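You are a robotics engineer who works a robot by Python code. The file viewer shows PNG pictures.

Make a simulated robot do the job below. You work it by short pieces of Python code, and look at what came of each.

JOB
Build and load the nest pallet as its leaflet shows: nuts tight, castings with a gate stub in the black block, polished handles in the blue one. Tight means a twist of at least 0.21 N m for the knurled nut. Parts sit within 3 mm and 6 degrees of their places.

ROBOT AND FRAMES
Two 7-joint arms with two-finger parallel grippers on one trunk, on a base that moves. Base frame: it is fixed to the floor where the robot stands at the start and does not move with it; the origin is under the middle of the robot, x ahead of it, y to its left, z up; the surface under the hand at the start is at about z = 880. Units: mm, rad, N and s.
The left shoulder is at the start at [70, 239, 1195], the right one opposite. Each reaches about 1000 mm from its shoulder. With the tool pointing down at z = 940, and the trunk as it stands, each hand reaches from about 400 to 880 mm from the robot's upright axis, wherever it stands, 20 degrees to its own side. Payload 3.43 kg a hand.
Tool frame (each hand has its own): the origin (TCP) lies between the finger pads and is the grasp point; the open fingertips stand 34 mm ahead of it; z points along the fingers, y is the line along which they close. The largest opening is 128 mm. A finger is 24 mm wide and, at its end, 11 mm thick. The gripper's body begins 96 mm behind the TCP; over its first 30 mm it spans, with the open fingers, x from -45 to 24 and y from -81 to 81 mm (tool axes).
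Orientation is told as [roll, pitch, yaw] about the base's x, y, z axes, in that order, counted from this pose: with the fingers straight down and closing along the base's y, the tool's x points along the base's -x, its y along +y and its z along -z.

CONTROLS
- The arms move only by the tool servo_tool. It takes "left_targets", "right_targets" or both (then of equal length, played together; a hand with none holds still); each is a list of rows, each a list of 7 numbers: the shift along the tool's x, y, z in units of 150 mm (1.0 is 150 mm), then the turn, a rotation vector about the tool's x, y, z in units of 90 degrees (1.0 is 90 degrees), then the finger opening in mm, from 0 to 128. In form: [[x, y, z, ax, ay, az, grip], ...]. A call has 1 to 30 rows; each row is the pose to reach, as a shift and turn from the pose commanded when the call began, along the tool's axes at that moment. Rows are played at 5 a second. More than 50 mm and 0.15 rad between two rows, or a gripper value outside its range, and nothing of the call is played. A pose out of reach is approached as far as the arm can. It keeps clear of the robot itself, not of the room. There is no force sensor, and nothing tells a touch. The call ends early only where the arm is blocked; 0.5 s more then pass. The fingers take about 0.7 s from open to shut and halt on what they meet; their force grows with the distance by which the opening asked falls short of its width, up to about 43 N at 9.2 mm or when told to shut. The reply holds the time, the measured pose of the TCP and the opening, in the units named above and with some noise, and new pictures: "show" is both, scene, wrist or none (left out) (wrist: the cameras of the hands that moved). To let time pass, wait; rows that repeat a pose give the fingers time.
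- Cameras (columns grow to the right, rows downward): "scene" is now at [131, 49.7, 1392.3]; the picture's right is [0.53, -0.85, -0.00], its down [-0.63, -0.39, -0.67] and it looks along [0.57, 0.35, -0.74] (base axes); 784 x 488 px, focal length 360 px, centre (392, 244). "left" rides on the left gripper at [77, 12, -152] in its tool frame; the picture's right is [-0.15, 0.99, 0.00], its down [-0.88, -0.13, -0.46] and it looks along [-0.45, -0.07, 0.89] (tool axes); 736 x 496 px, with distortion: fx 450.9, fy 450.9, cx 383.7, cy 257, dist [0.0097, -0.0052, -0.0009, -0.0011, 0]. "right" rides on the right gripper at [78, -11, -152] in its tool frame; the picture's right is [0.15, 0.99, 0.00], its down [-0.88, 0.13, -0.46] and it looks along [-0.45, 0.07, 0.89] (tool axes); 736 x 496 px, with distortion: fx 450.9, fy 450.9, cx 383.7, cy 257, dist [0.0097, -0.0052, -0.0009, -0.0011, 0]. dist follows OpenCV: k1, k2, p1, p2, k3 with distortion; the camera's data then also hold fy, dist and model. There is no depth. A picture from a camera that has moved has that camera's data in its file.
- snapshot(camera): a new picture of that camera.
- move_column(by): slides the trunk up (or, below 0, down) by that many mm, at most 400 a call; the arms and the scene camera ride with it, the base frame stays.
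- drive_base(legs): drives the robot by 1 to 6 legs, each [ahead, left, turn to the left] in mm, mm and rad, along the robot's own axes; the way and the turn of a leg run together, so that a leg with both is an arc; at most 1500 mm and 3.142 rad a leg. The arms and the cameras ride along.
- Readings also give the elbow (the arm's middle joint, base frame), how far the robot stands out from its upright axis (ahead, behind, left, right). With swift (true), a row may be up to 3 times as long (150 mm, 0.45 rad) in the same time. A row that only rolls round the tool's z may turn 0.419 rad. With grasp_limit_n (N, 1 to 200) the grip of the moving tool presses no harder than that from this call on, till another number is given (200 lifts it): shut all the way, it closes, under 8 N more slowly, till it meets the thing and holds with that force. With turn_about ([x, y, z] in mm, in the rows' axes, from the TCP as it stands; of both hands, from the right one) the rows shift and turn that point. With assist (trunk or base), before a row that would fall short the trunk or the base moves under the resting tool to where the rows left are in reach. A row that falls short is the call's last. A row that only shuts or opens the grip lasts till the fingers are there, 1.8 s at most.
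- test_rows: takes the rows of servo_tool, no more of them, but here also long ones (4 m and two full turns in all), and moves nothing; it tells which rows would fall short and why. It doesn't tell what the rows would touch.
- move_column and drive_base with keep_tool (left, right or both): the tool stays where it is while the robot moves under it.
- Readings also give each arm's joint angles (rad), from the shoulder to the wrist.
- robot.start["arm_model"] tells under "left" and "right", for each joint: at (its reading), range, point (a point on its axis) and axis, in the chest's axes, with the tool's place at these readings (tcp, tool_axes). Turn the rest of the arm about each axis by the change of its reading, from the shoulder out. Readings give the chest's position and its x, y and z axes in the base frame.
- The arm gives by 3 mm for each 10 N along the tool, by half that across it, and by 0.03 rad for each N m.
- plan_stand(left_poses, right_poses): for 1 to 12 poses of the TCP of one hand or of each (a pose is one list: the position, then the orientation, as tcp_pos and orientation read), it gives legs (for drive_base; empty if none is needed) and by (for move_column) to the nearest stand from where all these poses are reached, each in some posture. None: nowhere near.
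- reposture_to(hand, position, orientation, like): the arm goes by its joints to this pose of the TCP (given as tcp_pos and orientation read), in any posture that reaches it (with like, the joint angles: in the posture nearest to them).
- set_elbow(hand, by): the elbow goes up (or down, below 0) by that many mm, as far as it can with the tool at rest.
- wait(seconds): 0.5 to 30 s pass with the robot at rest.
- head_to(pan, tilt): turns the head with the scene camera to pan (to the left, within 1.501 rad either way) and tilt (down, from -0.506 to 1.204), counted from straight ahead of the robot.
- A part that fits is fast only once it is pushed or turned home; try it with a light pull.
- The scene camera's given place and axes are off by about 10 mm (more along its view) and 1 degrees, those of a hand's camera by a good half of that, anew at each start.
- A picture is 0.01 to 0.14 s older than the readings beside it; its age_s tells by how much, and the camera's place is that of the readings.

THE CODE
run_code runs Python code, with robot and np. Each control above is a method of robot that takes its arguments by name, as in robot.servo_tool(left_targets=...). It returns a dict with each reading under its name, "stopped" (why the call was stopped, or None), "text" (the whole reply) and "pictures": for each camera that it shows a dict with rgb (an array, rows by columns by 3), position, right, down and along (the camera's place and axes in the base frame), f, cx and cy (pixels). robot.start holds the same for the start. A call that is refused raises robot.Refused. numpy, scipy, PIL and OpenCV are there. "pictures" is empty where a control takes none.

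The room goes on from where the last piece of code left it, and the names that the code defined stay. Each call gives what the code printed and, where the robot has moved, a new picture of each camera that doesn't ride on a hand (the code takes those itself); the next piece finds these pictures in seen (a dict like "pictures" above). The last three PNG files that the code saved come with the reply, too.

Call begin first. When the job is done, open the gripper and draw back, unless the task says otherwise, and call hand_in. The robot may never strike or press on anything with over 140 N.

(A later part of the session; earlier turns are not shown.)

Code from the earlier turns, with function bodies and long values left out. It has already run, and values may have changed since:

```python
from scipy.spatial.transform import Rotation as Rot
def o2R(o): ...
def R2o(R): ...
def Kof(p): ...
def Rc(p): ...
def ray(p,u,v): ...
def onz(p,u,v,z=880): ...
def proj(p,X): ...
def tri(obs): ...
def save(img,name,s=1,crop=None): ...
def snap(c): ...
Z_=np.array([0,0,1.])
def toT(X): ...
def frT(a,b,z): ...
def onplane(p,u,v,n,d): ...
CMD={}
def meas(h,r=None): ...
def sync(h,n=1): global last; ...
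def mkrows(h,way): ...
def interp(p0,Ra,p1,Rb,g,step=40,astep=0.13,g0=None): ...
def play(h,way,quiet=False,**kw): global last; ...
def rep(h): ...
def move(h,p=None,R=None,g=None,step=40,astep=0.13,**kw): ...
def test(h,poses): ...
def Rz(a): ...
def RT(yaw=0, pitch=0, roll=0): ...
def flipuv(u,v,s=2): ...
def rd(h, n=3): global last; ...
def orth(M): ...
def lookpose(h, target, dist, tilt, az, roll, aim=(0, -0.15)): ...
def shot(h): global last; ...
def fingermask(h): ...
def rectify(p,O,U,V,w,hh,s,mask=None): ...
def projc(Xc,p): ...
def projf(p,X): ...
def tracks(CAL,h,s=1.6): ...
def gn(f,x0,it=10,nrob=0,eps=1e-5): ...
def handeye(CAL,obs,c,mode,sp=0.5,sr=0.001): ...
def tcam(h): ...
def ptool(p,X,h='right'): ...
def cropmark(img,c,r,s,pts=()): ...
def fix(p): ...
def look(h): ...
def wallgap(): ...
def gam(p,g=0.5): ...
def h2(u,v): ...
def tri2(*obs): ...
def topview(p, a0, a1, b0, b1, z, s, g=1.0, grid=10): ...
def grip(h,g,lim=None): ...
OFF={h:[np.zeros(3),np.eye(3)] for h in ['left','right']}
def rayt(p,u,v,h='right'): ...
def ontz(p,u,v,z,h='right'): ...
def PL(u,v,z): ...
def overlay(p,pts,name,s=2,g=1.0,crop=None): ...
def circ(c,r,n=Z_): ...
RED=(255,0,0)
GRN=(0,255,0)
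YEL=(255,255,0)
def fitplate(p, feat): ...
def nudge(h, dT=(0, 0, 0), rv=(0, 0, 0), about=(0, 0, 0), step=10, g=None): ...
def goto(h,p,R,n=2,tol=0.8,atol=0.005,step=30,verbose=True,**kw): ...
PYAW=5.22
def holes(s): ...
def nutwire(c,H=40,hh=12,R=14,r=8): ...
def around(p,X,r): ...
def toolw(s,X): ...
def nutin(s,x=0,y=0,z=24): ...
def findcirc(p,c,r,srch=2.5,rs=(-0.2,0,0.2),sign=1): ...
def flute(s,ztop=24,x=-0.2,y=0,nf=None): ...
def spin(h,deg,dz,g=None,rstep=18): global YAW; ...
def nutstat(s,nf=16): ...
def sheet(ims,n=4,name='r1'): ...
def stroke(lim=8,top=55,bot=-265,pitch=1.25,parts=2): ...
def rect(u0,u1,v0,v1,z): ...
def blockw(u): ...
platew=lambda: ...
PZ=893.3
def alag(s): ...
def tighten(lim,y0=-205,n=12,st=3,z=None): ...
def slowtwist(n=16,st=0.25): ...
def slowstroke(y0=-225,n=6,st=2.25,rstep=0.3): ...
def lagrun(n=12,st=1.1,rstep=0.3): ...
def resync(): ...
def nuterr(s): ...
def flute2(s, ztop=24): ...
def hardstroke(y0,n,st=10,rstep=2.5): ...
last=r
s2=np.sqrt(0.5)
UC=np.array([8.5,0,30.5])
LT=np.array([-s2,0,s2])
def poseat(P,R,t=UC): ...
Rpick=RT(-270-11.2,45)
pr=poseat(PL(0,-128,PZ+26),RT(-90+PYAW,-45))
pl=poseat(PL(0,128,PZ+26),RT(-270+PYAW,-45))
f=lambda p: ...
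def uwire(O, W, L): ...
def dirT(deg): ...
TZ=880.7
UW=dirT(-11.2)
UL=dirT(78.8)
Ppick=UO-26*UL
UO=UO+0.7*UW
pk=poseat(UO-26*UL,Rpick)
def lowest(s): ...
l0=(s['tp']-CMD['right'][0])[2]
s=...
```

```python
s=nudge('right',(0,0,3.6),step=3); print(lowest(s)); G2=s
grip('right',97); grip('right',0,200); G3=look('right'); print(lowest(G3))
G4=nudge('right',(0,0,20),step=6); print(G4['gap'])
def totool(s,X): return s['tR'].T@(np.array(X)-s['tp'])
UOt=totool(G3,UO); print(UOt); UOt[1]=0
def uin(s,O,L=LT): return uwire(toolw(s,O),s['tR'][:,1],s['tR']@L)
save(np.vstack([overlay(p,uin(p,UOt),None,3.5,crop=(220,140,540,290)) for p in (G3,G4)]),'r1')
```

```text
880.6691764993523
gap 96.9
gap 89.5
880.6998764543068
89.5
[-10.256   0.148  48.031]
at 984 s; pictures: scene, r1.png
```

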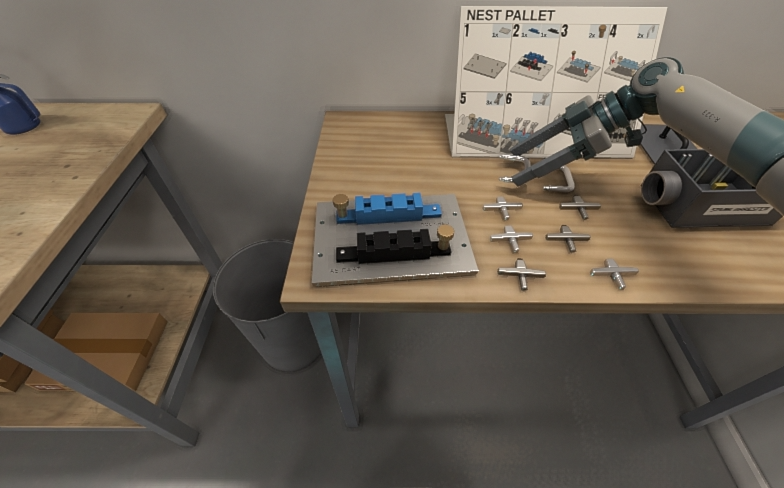

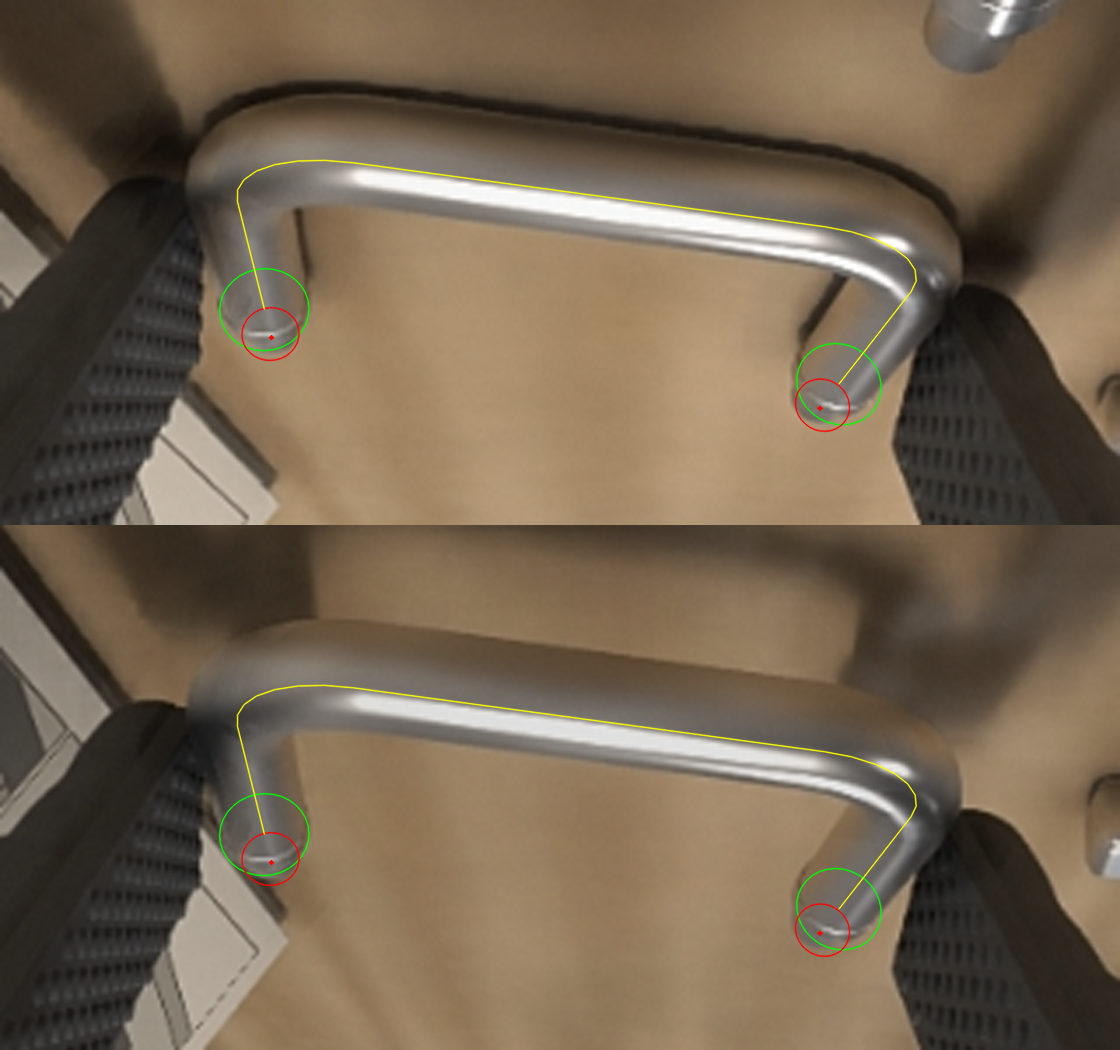

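```python
UOt=np.array([-9.7,0,48.6])
nudge('right',(0,0,90),step=20)
move('right',frT(660,400,1060),RT(-270,0),astep=0.1,quiet=True)
move('right',frT(600,440,1060),RT(-180,0),quiet=True)
move('right',frT(580,460,1060),RT(-90+PYAW,0),quiet=True)
Ru=RT(-90+PYAW,-45); HO=PL(0,-128,PZ)
p,_=poseat(HO+Z_*70,Ru,UOt); move('right',p,Ru,astep=0.1,step=20)
s=goto('right',poseat(HO+Z_*35,Ru,UOt)[0],Ru,step=12)
bs=[findcirc(s,PL(u,-128,PZ),4.6,sign=0) for u in (-40,40)];print(bs)
overlay(s,uin(s,UOt)+platew(),'r1',3.5,0.8,crop=(180,90,580,330))
```

```text
right pos [ 379.5  662.4 1004.7] T [ 581.444  494.688 1004.7  ] err [-0.156  0.422  0.176] aerr [-0.001 -0.001 -0.004] gap 89.5 q [1.255, 0.857, -1.176, 1.724, -1.159, 1.225, -0.897]
right at [581.783 493.119 970.148] err [ 0.335 -1.119  0.624] aerr [-0.917 -0.144 -2.341] it 2 off [ 0.64   0.38  -0.391] gap 89.5
[(np.float64(0.5898250860979579), array([-0.1, -0.3,  0. ]), 4.6), (np.float64(0.5296490600165392), array([-0.1, -0.7,  0. ]), 4.6)]
at 1001 s; pictures: scene, r1.png
```

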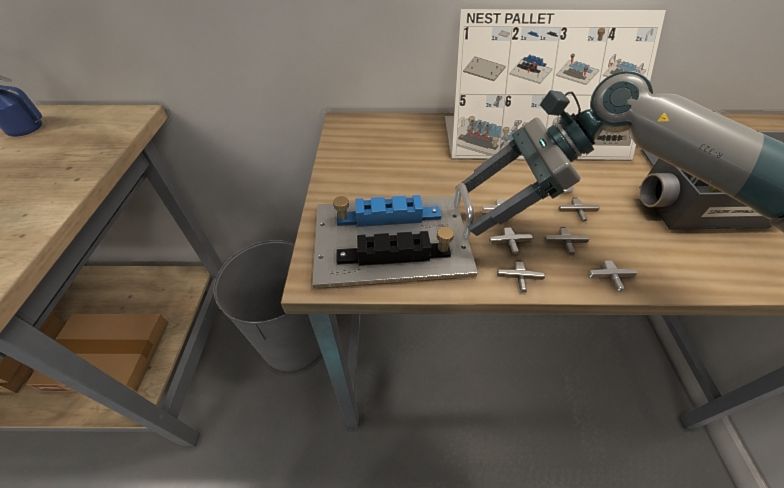

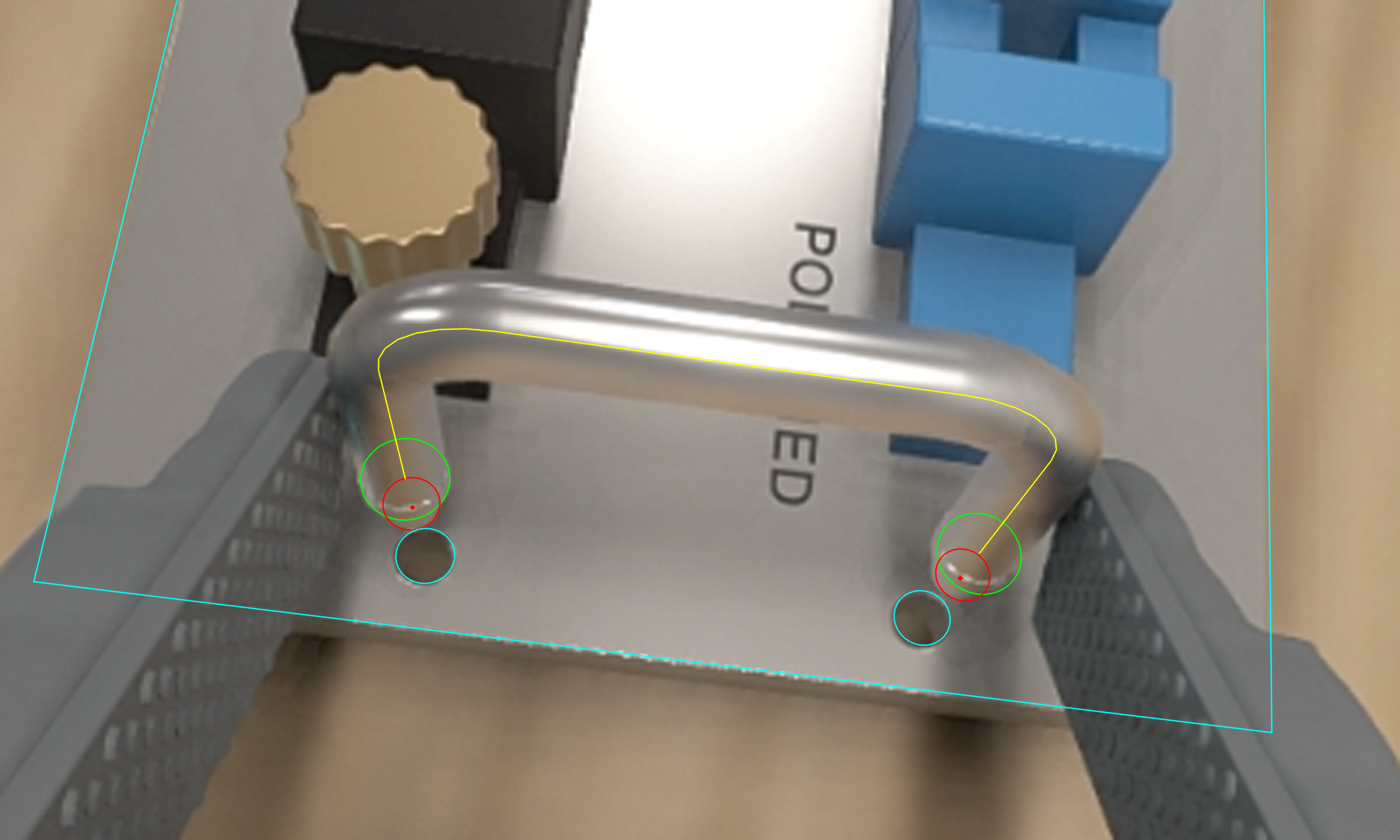

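```python
UOt[1]=-0.3
HOc=HO+np.array([-0.1,-0.4,0])
s=goto('right',poseat(HOc+Z_*14.5,Ru,UOt)[0],Ru,step=8,tol=0.6,n=3)
bs=[findcirc(s,PL(u,-128,PZ),4.6,sign=0,srch=1.5) for u in (-40,40)];print(bs)
for sg,u in ((-1,-40),(1,40)): print(toT(toolw(s,UOt+[0,sg*40,0]+11*LT)-PL(u,-128,PZ)))
cr=(270,170,500,290)
save(np.vstack([overlay(s,[],None,6,0.8,crop=cr)[100:],overlay(s,uin(s,UOt)+platew(),None,6,0.8,crop=cr)[100:]]),'r1')
```

```text
right at [581.635 493.871 948.461] err [ 0.118 -0.053 -0.564] aerr [ 6.025 -2.87  -2.115] it 3 off [ 0.745 -0.044 -0.237] gap 89.5
[(np.float64(0.4474732983220302), array([-0.3,  0.8,  0. ]), 4.8), (np.float64(0.43278121565637173), array([-0.7, -0.2,  0. ]), 4.3999999999999995)]
[ 0.187 -0.06   2.847]
[ 0.201 -0.229  3.259]
at 1005 s; pictures: scene, r1.png
```

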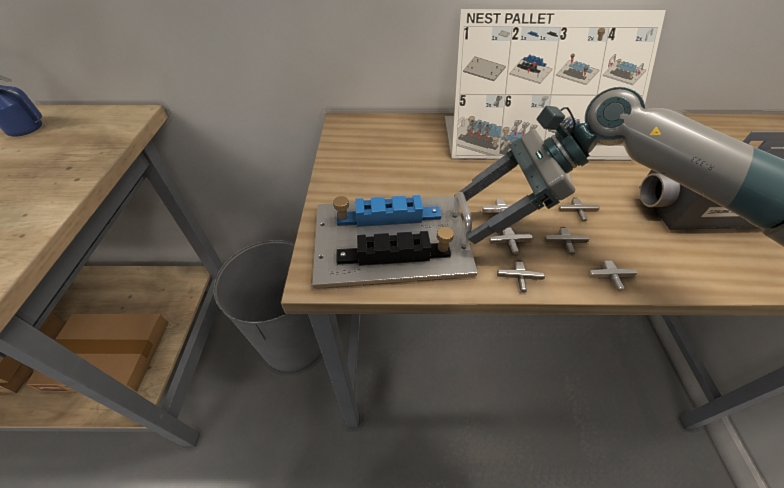

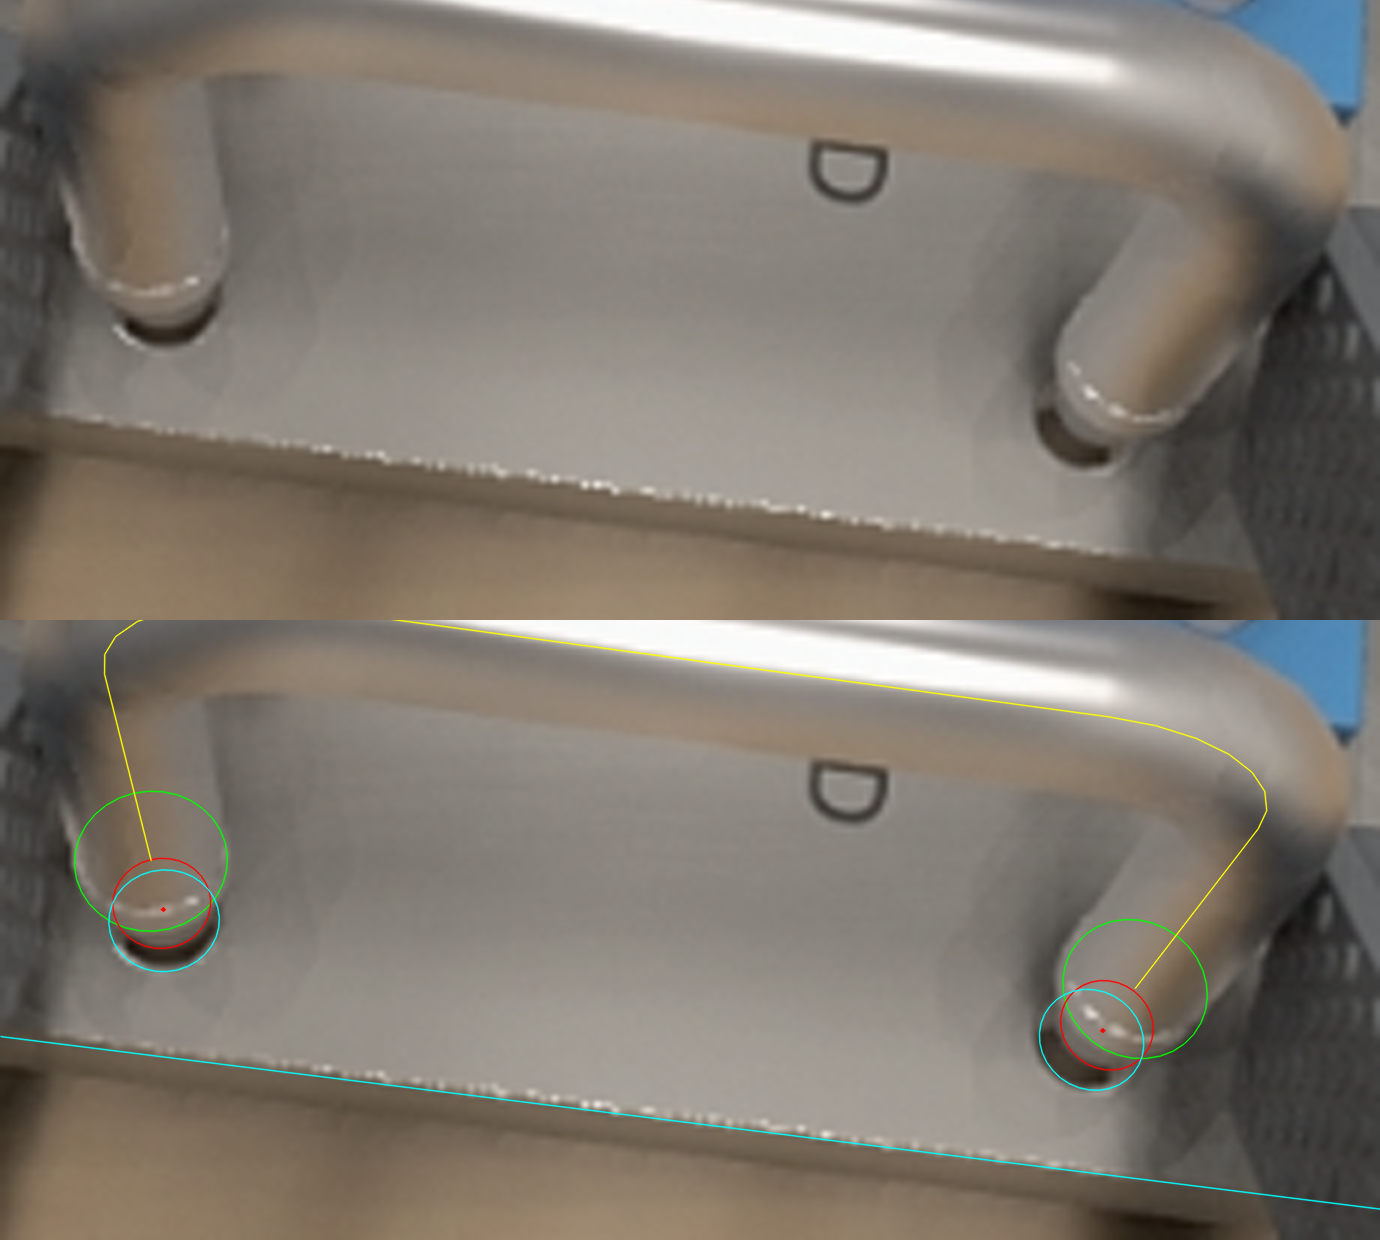

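```python
ims=[]
def descend(steps,ref,O,lim=2.0,wire=None,cr=(270,150,500,290),sc=3.4):
    global s
    ims=[]
    for dz in steps:
        s=nudge('right',(0,0,-dz),step=3); lag=(s['tp']-CMD['right'][0])
        print('height %.2f'%(toolw(s,O)-ref)[2],'xy',toT(toolw(s,O)-ref)[:2],'lag',toT(lag),'gap',s['gap'])
        ims.append(overlay(s,wire(s) if wire else [],None,sc,0.8,crop=cr))
        if lag[2]>lim: break
    return ims
ims=descend([2,2,2,2,2,2,2,2],HO,UOt,2.2,lambda s:uin(s,UOt))
sheet(ims[-6:],2)
```

```text
height 12.56 xy [ 0.697 -1.098] lag [-0.093 -0.179  0.592] gap 89.5
height 10.78 xy [-0.903 -0.258] lag [-1.751  0.666  0.809] gap 89.5
height 9.38 xy [-0.43  -0.636] lag [-0.889  0.278  1.379] gap 89.5
height 7.08 xy [-0.744 -0.089] lag [-1.174  0.85   1.101] gap 89.5
height 5.10 xy [-0.073 -0.064] lag [-0.576  0.916  1.151] gap 89.5
height 3.66 xy [-0.773 -0.638] lag [-1.192  0.308  1.679] gap 89.5
height 1.49 xy [-0.664  0.121] lag [-1.123  1.043  1.5  ] gap 89.5
height 1.77 xy [-0.587 -0.239] lag [-1.194  0.712  3.81 ] gap 89.5
at 1014 s; pictures: scene, r1.png
```

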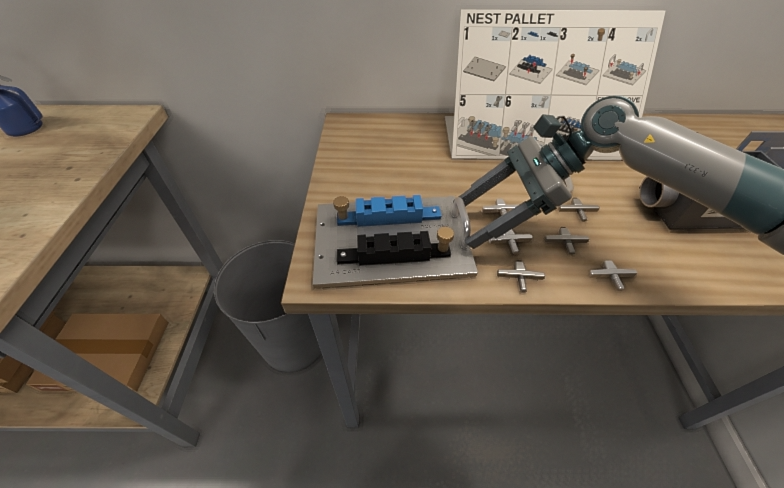

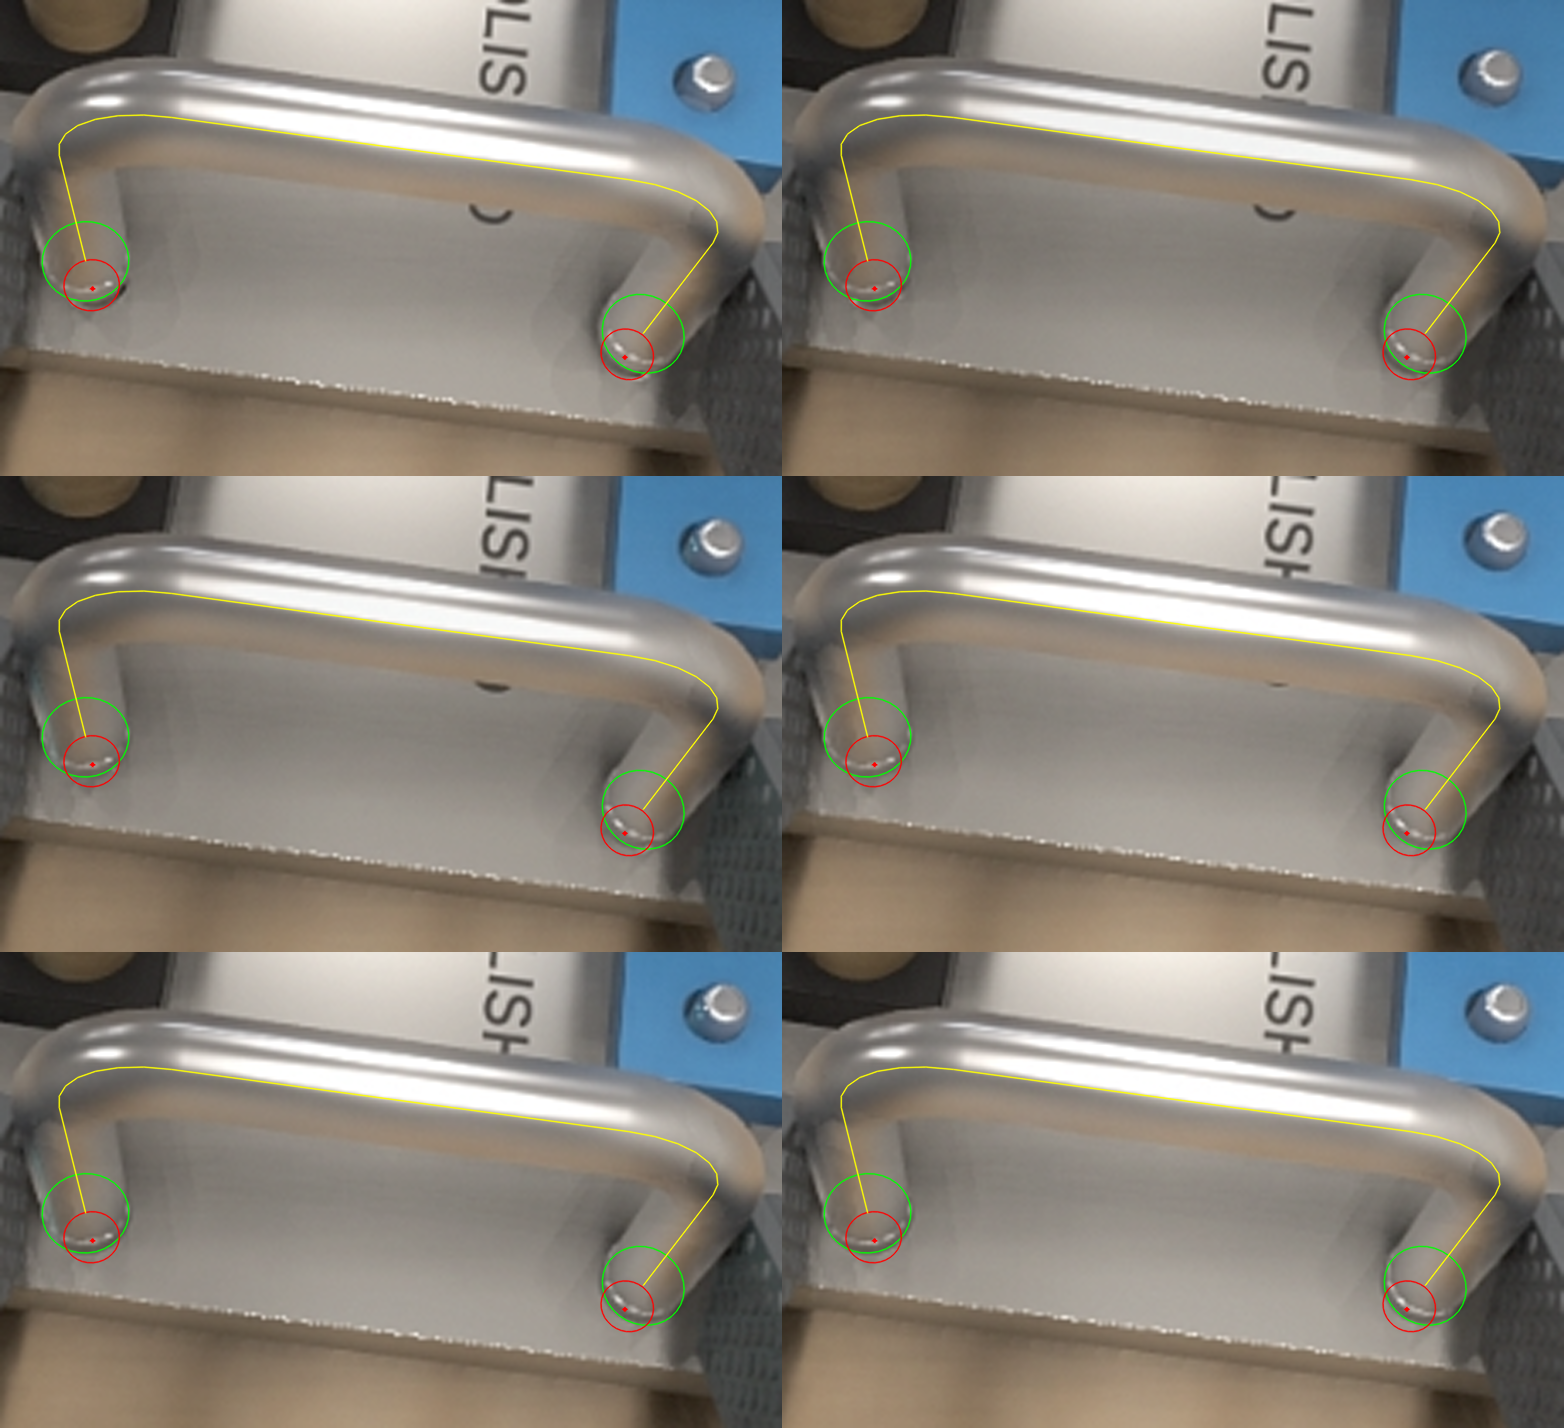

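```python
ims=descend([1.5,1.5,1.5],HO,UOt,8.5,lambda s:uin(s,UOt))
ims+=descend([-5,-3,-1.5,-1.5],HO,UOt,9,lambda s:uin(s,UOt))
sheet([ims[i] for i in (0,2,4,6)],2)
```

```text
height 1.76 xy [-0.602 -0.295] lag [-1.206  0.635  5.287] gap 89.5
height 1.78 xy [-0.621 -0.314] lag [-1.225  0.61   6.794] gap 89.5
height 1.71 xy [-0.123 -0.   ] lag [-0.735  0.791  8.142] gap 89.5
height 1.70 xy [-0.068 -0.016] lag [-0.666  0.781  3.133] gap 89.5
height 1.63 xy [-0.212 -0.054] lag [-0.765  0.823  0.115] gap 89.5
height 1.62 xy [-0.081 -0.11 ] lag [-0.695  0.876 -1.316] gap 89.5
height 1.82 xy [-0.277 -0.089] lag [-0.915  1.006 -2.541] gap 89.5
at 1020 s; pictures: scene, r1.png
```

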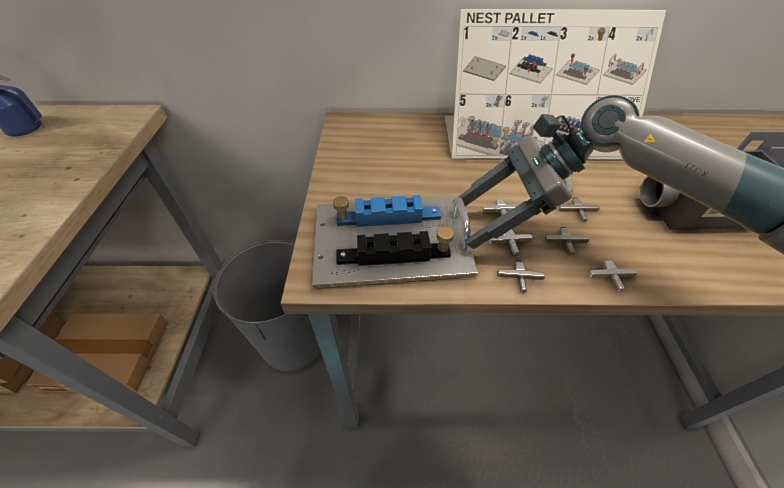

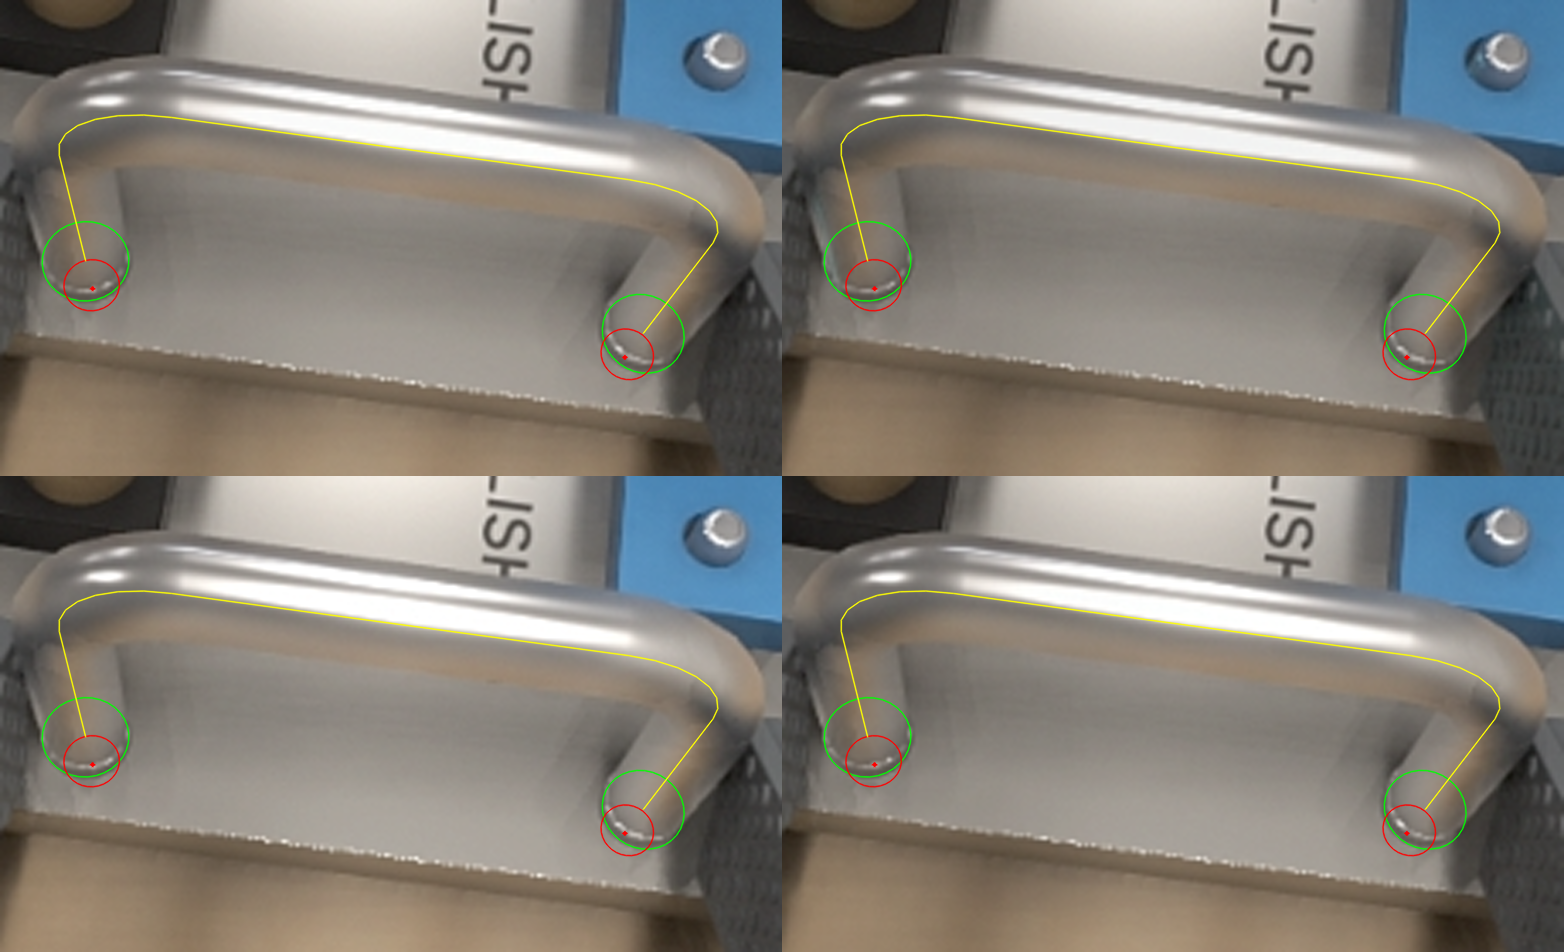

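```python
nudge('right',(0,0,3.2)); grip('right',106)
p,R,_=CMD['right']; move('right',p-R[:,2]*60,step=12,quiet=True)
move('right',frT(585,440,1030),RT(-90+PYAW,0),quiet=True)
pose=(frT(575,460,965),RT(PYAW,0,62))
move('right',frT(575,450,1040),RT(0,0,20),g=60,quiet=True)
move('right',frT(575,460,985),pose[1],step=15); V2=look('right')
cr=around(V2,HO+Z_*15,100)
save(np.hstack([overlay(V2,[],None,4,0.8,crop=cr),overlay(V2,uwire(HO,dirT(PYAW),-Z_)+platew(),None,4,0.8,crop=cr)]),'r1')
```

```text
gap 105.8
right pos [384.4 629.2 986.7] T [574.808 461.791 986.7  ] err [-0.787  1.621  1.7  ] aerr [0.003 0.001 0.003] gap 60.2 q [1.014, 0.92, -1.009, 1.632, -0.909, 1.187, -2.78]
at 1031 s; pictures: scene, r1.png
```

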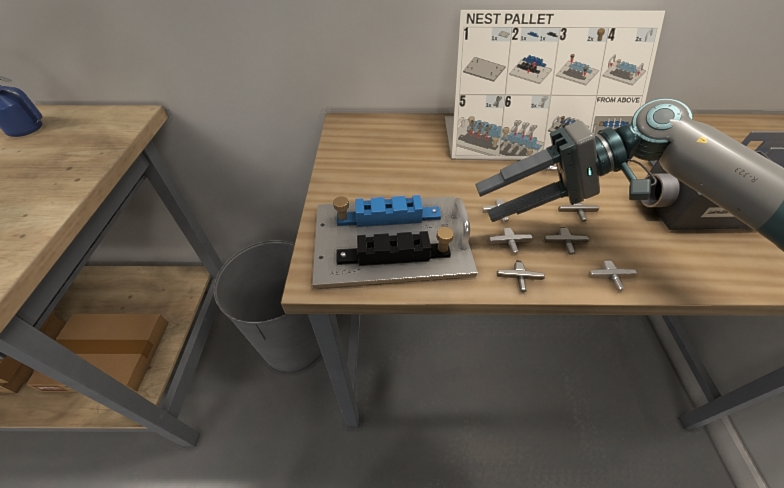

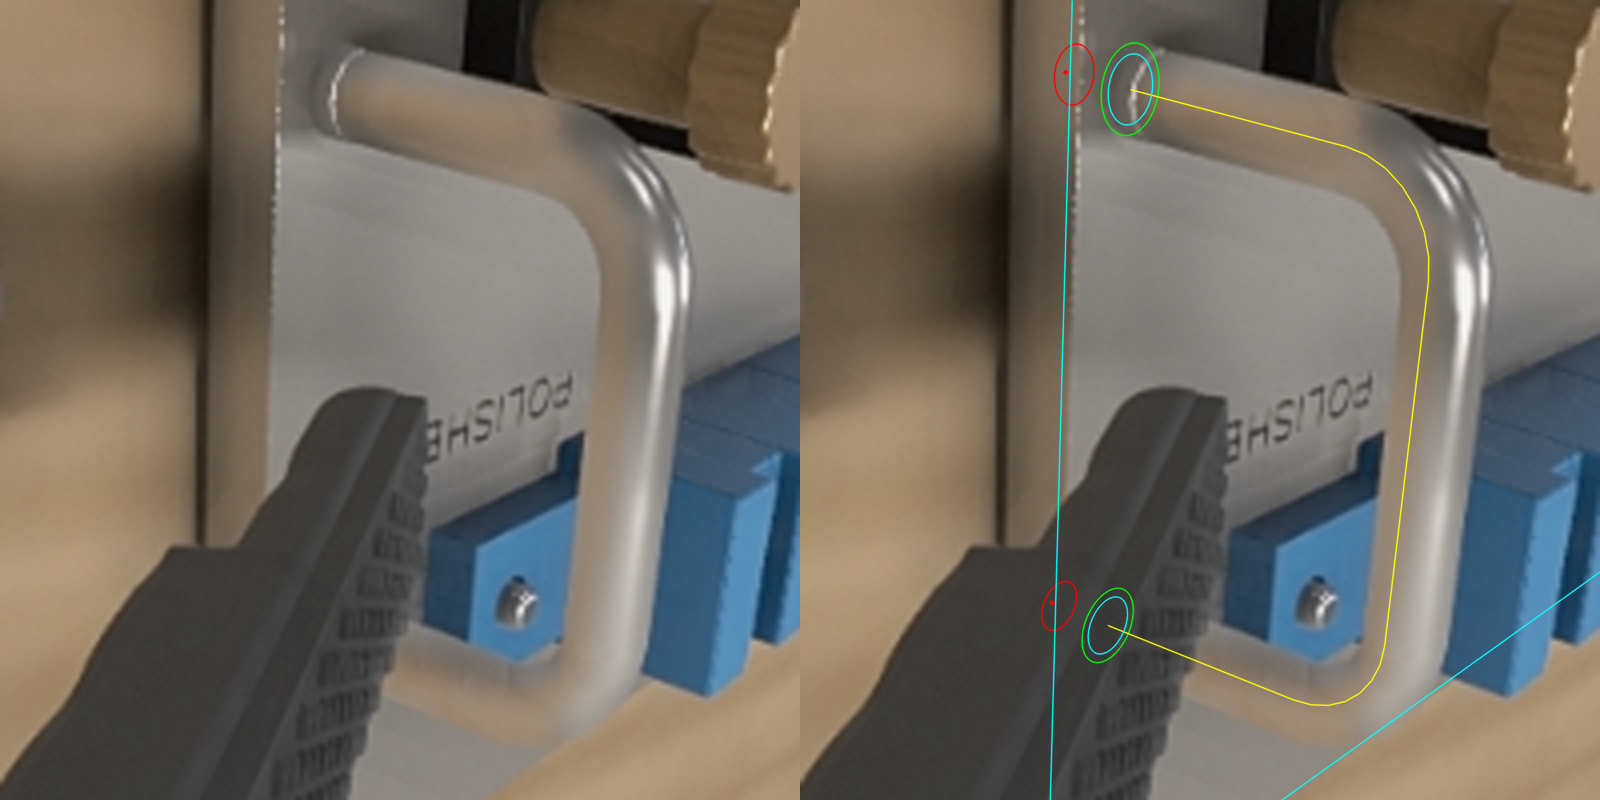

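```python
TZ=880.2
move('right',frT(600,420,1060),RT(0,0),g=40,quiet=True)
U2O=frT(743.1,309.2,TZ+6); W2=dirT(-6.5); L2=dirT(83.5); R2_=RT(-6.5)
bar=U2O-48*L2
p=bar.copy(); p[2]=TZ+1.5+34
move('right',p+Z_*110,R2_,quiet=True)
s=goto('right',p+Z_*40,R2_,step=20)
overlay(s,uwire(U2O,W2,L2),'r1',2)
```

```text
right at [735.815 261.935 954.726] err [-1.852  0.426 -0.974] aerr [ 4.384  4.217 -1.498] it 2 off [ 0.888 -0.126  0.397] gap 40.0
at 1040 s; pictures: scene, r1.png
```

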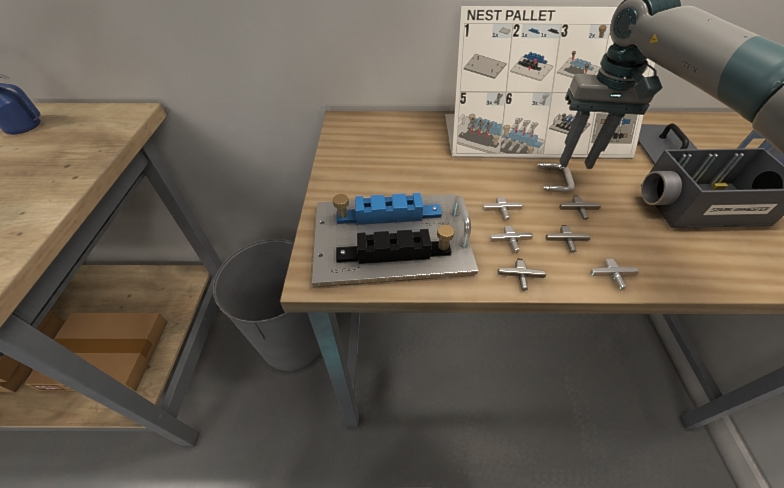

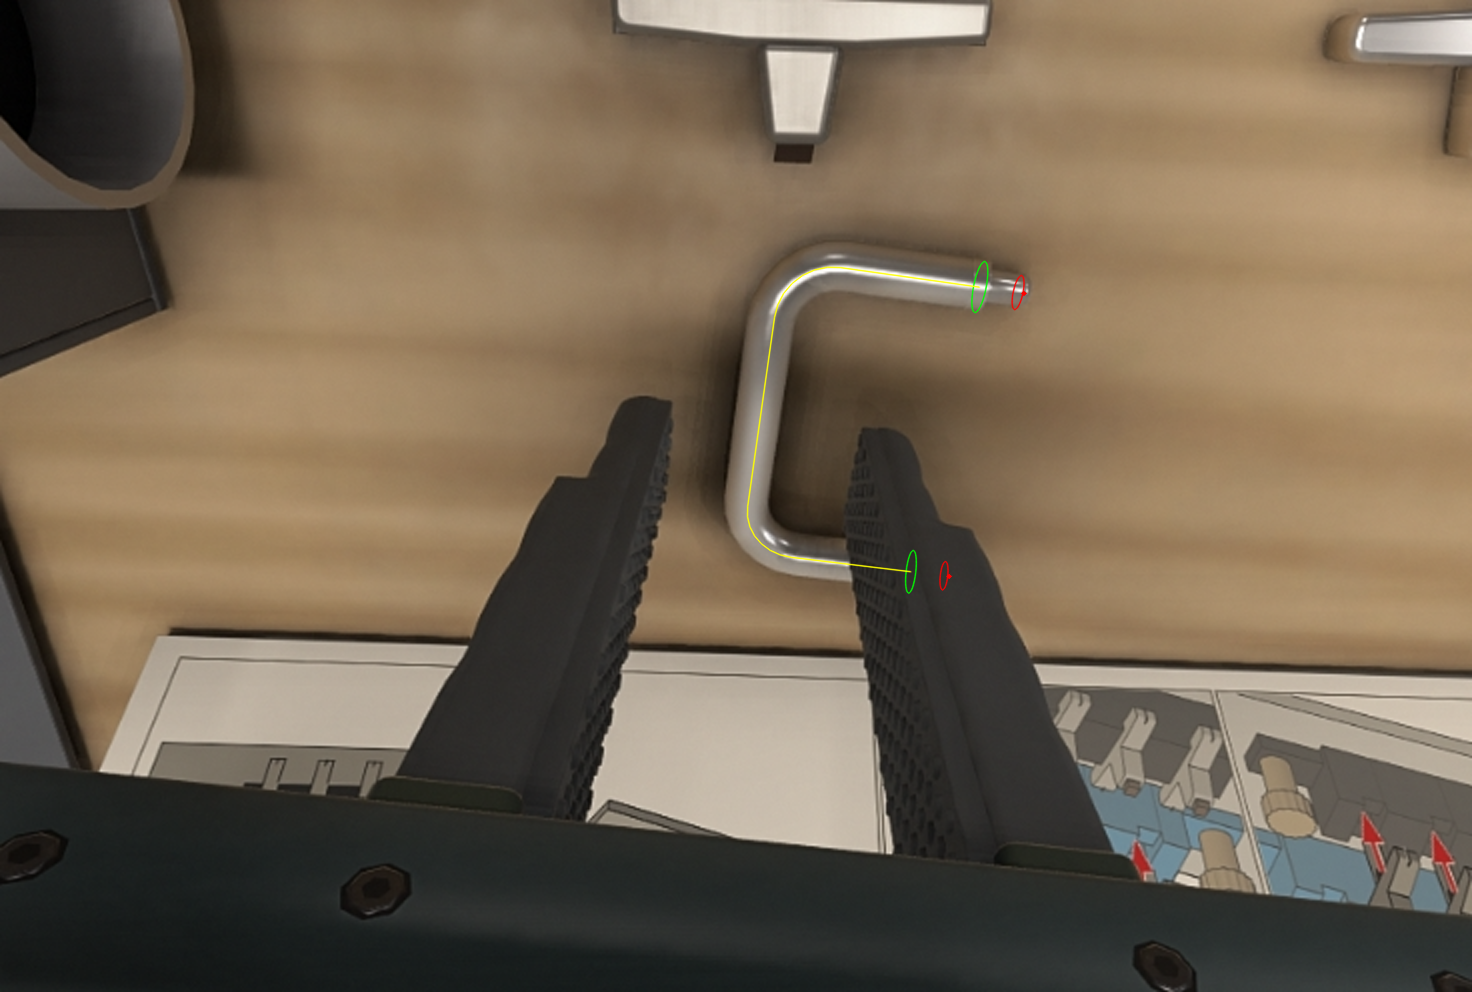

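```python
s=goto('right',p,R2_,step=12)
grip('right',20);grip('right',0,30)
nudge('right',(0,0,15),step=6)
UO=frT(750.0,404.0,TZ+6); p2=UO-48*UL; p2[2]=p[2]
move('right',p2+Z_*15+OFF['right'][0],RT(-11.2),step=20,quiet=True); s=look('right')
s=goto('right',p2+Z_*0.3,RT(-11.2),step=5)
grip('right',36); s=nudge('right',(0,0,45),step=12)
move('right',frT(745,400,1000),RT(-90),g=110,quiet=True); s=look('right'); G5=s
overlay(s,uwire(UO,UW,UL),'r1',3,crop=around(s,UO-20*UL,130))
```

```text
right at [736.562 261.961 916.345] err [-1.104  0.453  0.645] aerr [ 1.161 -0.765  2.367] it 2 off [ 1.263 -0.226 -0.312] gap 40.0
gap 19.6
gap 10.2
right at [741.002 357.44  915.461] err [ 0.325  0.526 -0.539] aerr [3.745 4.714 3.103] it 2 off [ 1.425 -1.229 -0.17 ] gap 10.2
gap 36.1
at 1061 s; pictures: scene, r1.png
```

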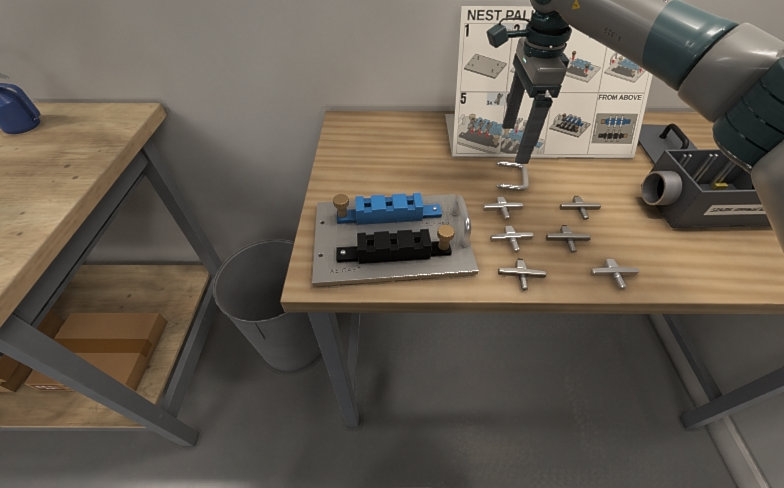

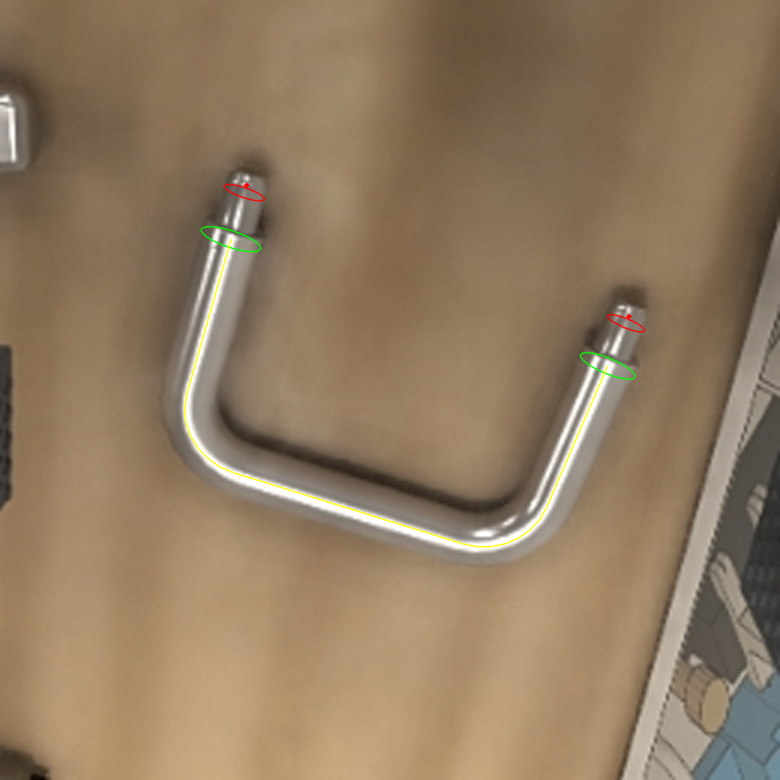

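```python
UO=UO+0.5*UL+0.4*UW; pk=poseat(UO-26*UL+Z_*0.5,Rpick)
move('right',frT(720,380,1050),RT(-180,0),quiet=True)
move('right',frT(700,360,1050),RT(-240,0),g=106,quiet=True)
move('right',pk[0]+Z_*90,Rpick,step=25,quiet=True)
s=goto('right',pk[0]+Z_*25,Rpick,step=15); a=overlay(s,uwire(UO,UW,UL),None,3.5,crop=(220,80,540,230))
s=goto('right',pk[0]+Z_*3,Rpick,step=8)
def touchdown(maxn=9,stp=1.2,back=0.8):
    global s
    l0=(s['tp']-CMD['right'][0])[2]; zs=[]
    for k in range(maxn):
        s=nudge('right',(0,0,-stp),step=3); lag=(s['tp']-CMD['right'][0])[2]; zs.append((round(lowest(s),2),round(lag,2)))
        if lag>l0+1.7 and lowest(s)<881.5: break
    print(zs); s=nudge('right',(0,0,lag-l0+back),step=3); print('corner',lowest(s))
    return s
s=touchdown()
grip('right',97); grip('right',0,200); G3=look('right'); print(lowest(G3))
G4=nudge('right',(0,0,20),step=6); print(G4['gap'],totool(G3,UO))
save(np.vstack([a]+[overlay(p,uin(p,UOt),None,3.5,crop=(220,140,540,290)) for p in (G4,)]),'r1')
```

```text
right at [742.335 364.06  938.823] err [-0.083  0.412 -0.454] aerr [-0.684  2.68  -0.895] it 1 off [ 0.904 -1.114 -0.372] gap 106.3
right at [742.677 364.783 918.147] err [0.259 1.135 0.87 ] aerr [ 2.923 -6.867  6.411] it 2 off [ 1.07  -1.064 -0.534] gap 106.3
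[(np.float64(884.54), np.float64(1.1)), (np.float64(882.49), np.float64(0.26)), (np.float64(881.11), np.float64(0.11)), (np.float64(880.23), np.float64(0.33)), (np.float64(880.24), np.float64(1.54)), (np.float64(880.22), np.float64(2.51))]
corner 880.4813838839607
gap 97.4
gap 89.8
880.6247099109639
89.8 [-10.251   1.431  48.496]
at 1088 s; pictures: scene, r1.png
```

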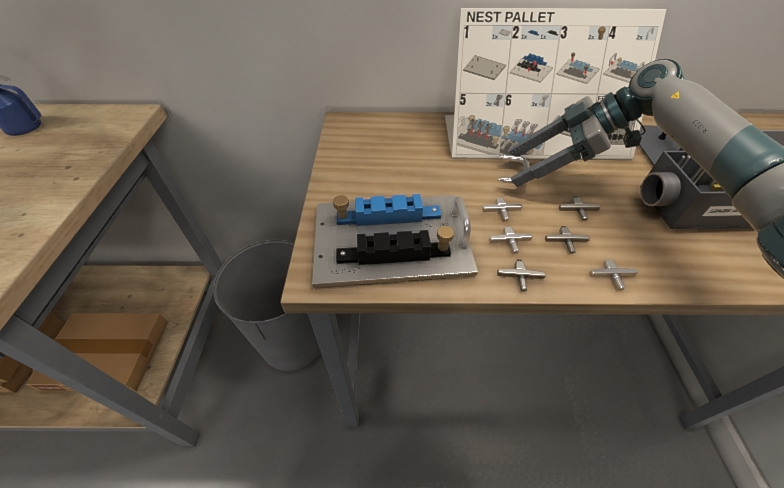

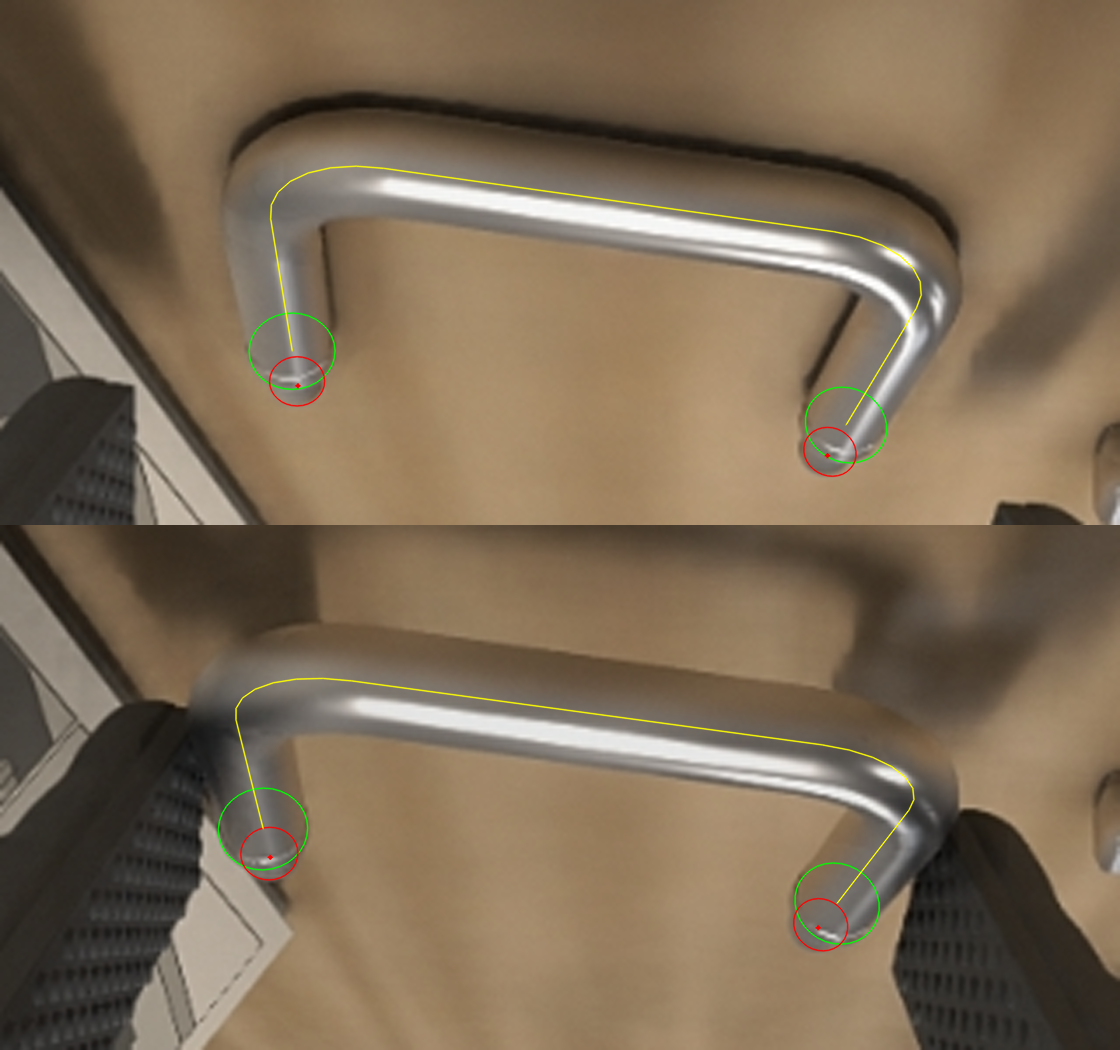

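```python
UOt=np.array([-10.2,-0.3,48.5])
nudge('right',(0,0,90),step=20)
move('right',frT(600,430,1080),RT(-240,0),astep=0.1); print(toT(last['right_elbow']))
r=robot.drive_base(legs=[[80,210,0]]); last=r; print(r['stopped'],toT([*r['robot x, y, heading'][:2],0]),r['robot x, y, heading'][2])
resync(); OFF['right']=[np.zeros(3),np.eye(3)]
Rl=RT(-270+PYAW,-45); HL=PL(0,128,PZ)
pl=poseat(HL,Rl,UOt)[0]
print(toT(CMD['right'][0]),toT(CMD['left'][0]))
test('right',[(frT(580,720,1100),RT(-250,-10)),(pl+Z_*80,Rl),(pl-Z_*8,Rl)])
```

```text
right pos [ 419.2  606.8 1080.9] T [ 599.963  428.928 1080.9  ] err [ 0.329 -1.021  0.9  ] aerr [-0.003 -0.    -0.004] gap 89.8 q [1.667, 0.688, -1.398, 1.693, -1.468, 1.794, 2.077]
[ 395.661  163.756 1240.9  ]
None [ 57.43  860.945   0.   ] 0.343
[ 679.281  641.166 1080.398] [ 440.523 1318.954 1223.   ]
every row is in reach
at 1097 s; pictures: scene
```

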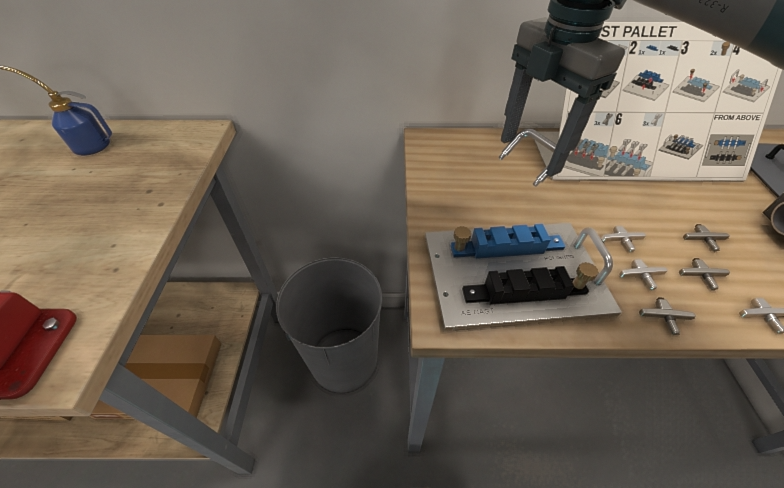

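```python
move('right',frT(580,730,1100),RT(-250,-10),astep=0.1,step=25,quiet=True)
move('right',pl+Z_*90,Rl,astep=0.1,step=20); print(toT(last['right_elbow']))
s=goto('right',pl+Z_*35,Rl,step=12); print(s['q'])
bs=[findcirc(s,PL(u,128,PZ),4.6,sign=0,srch=3) for u in (-40,40)];print(bs)
overlay(s,uin(s,UOt)+platew(),'r1',3.5,0.8,crop=(180,90,580,330))
```

```text
right pos [ 248.7  942.6 1026.2] T [ 553.291  802.63  1026.2  ] err [ 0.675 -0.694  1.393] aerr [ 0.001  0.005 -0.002] gap 89.8 q [2.173, -0.164, -2.267, 1.798, -1.082, 1.553, 3.009]
[ 483.254  718.798 1421.1  ]
right at [552.8   803.189 969.413] err [-0.092 -0.323 -0.394] aerr [ 0.179  3.647 -2.036] it 0 off [-0.012  0.168  0.197] gap 89.8
[2.143, -0.272, -2.41, 1.784, -1.059, 1.388, 3.011]
[(np.float64(0.902402121850688), array([1.8, 1.4, 0. ]), 4.3999999999999995), (np.float64(0.8148385315237482), array([1.7, 0.9, 0. ]), 4.6)]
at 1103 s; pictures: scene, r1.png
```

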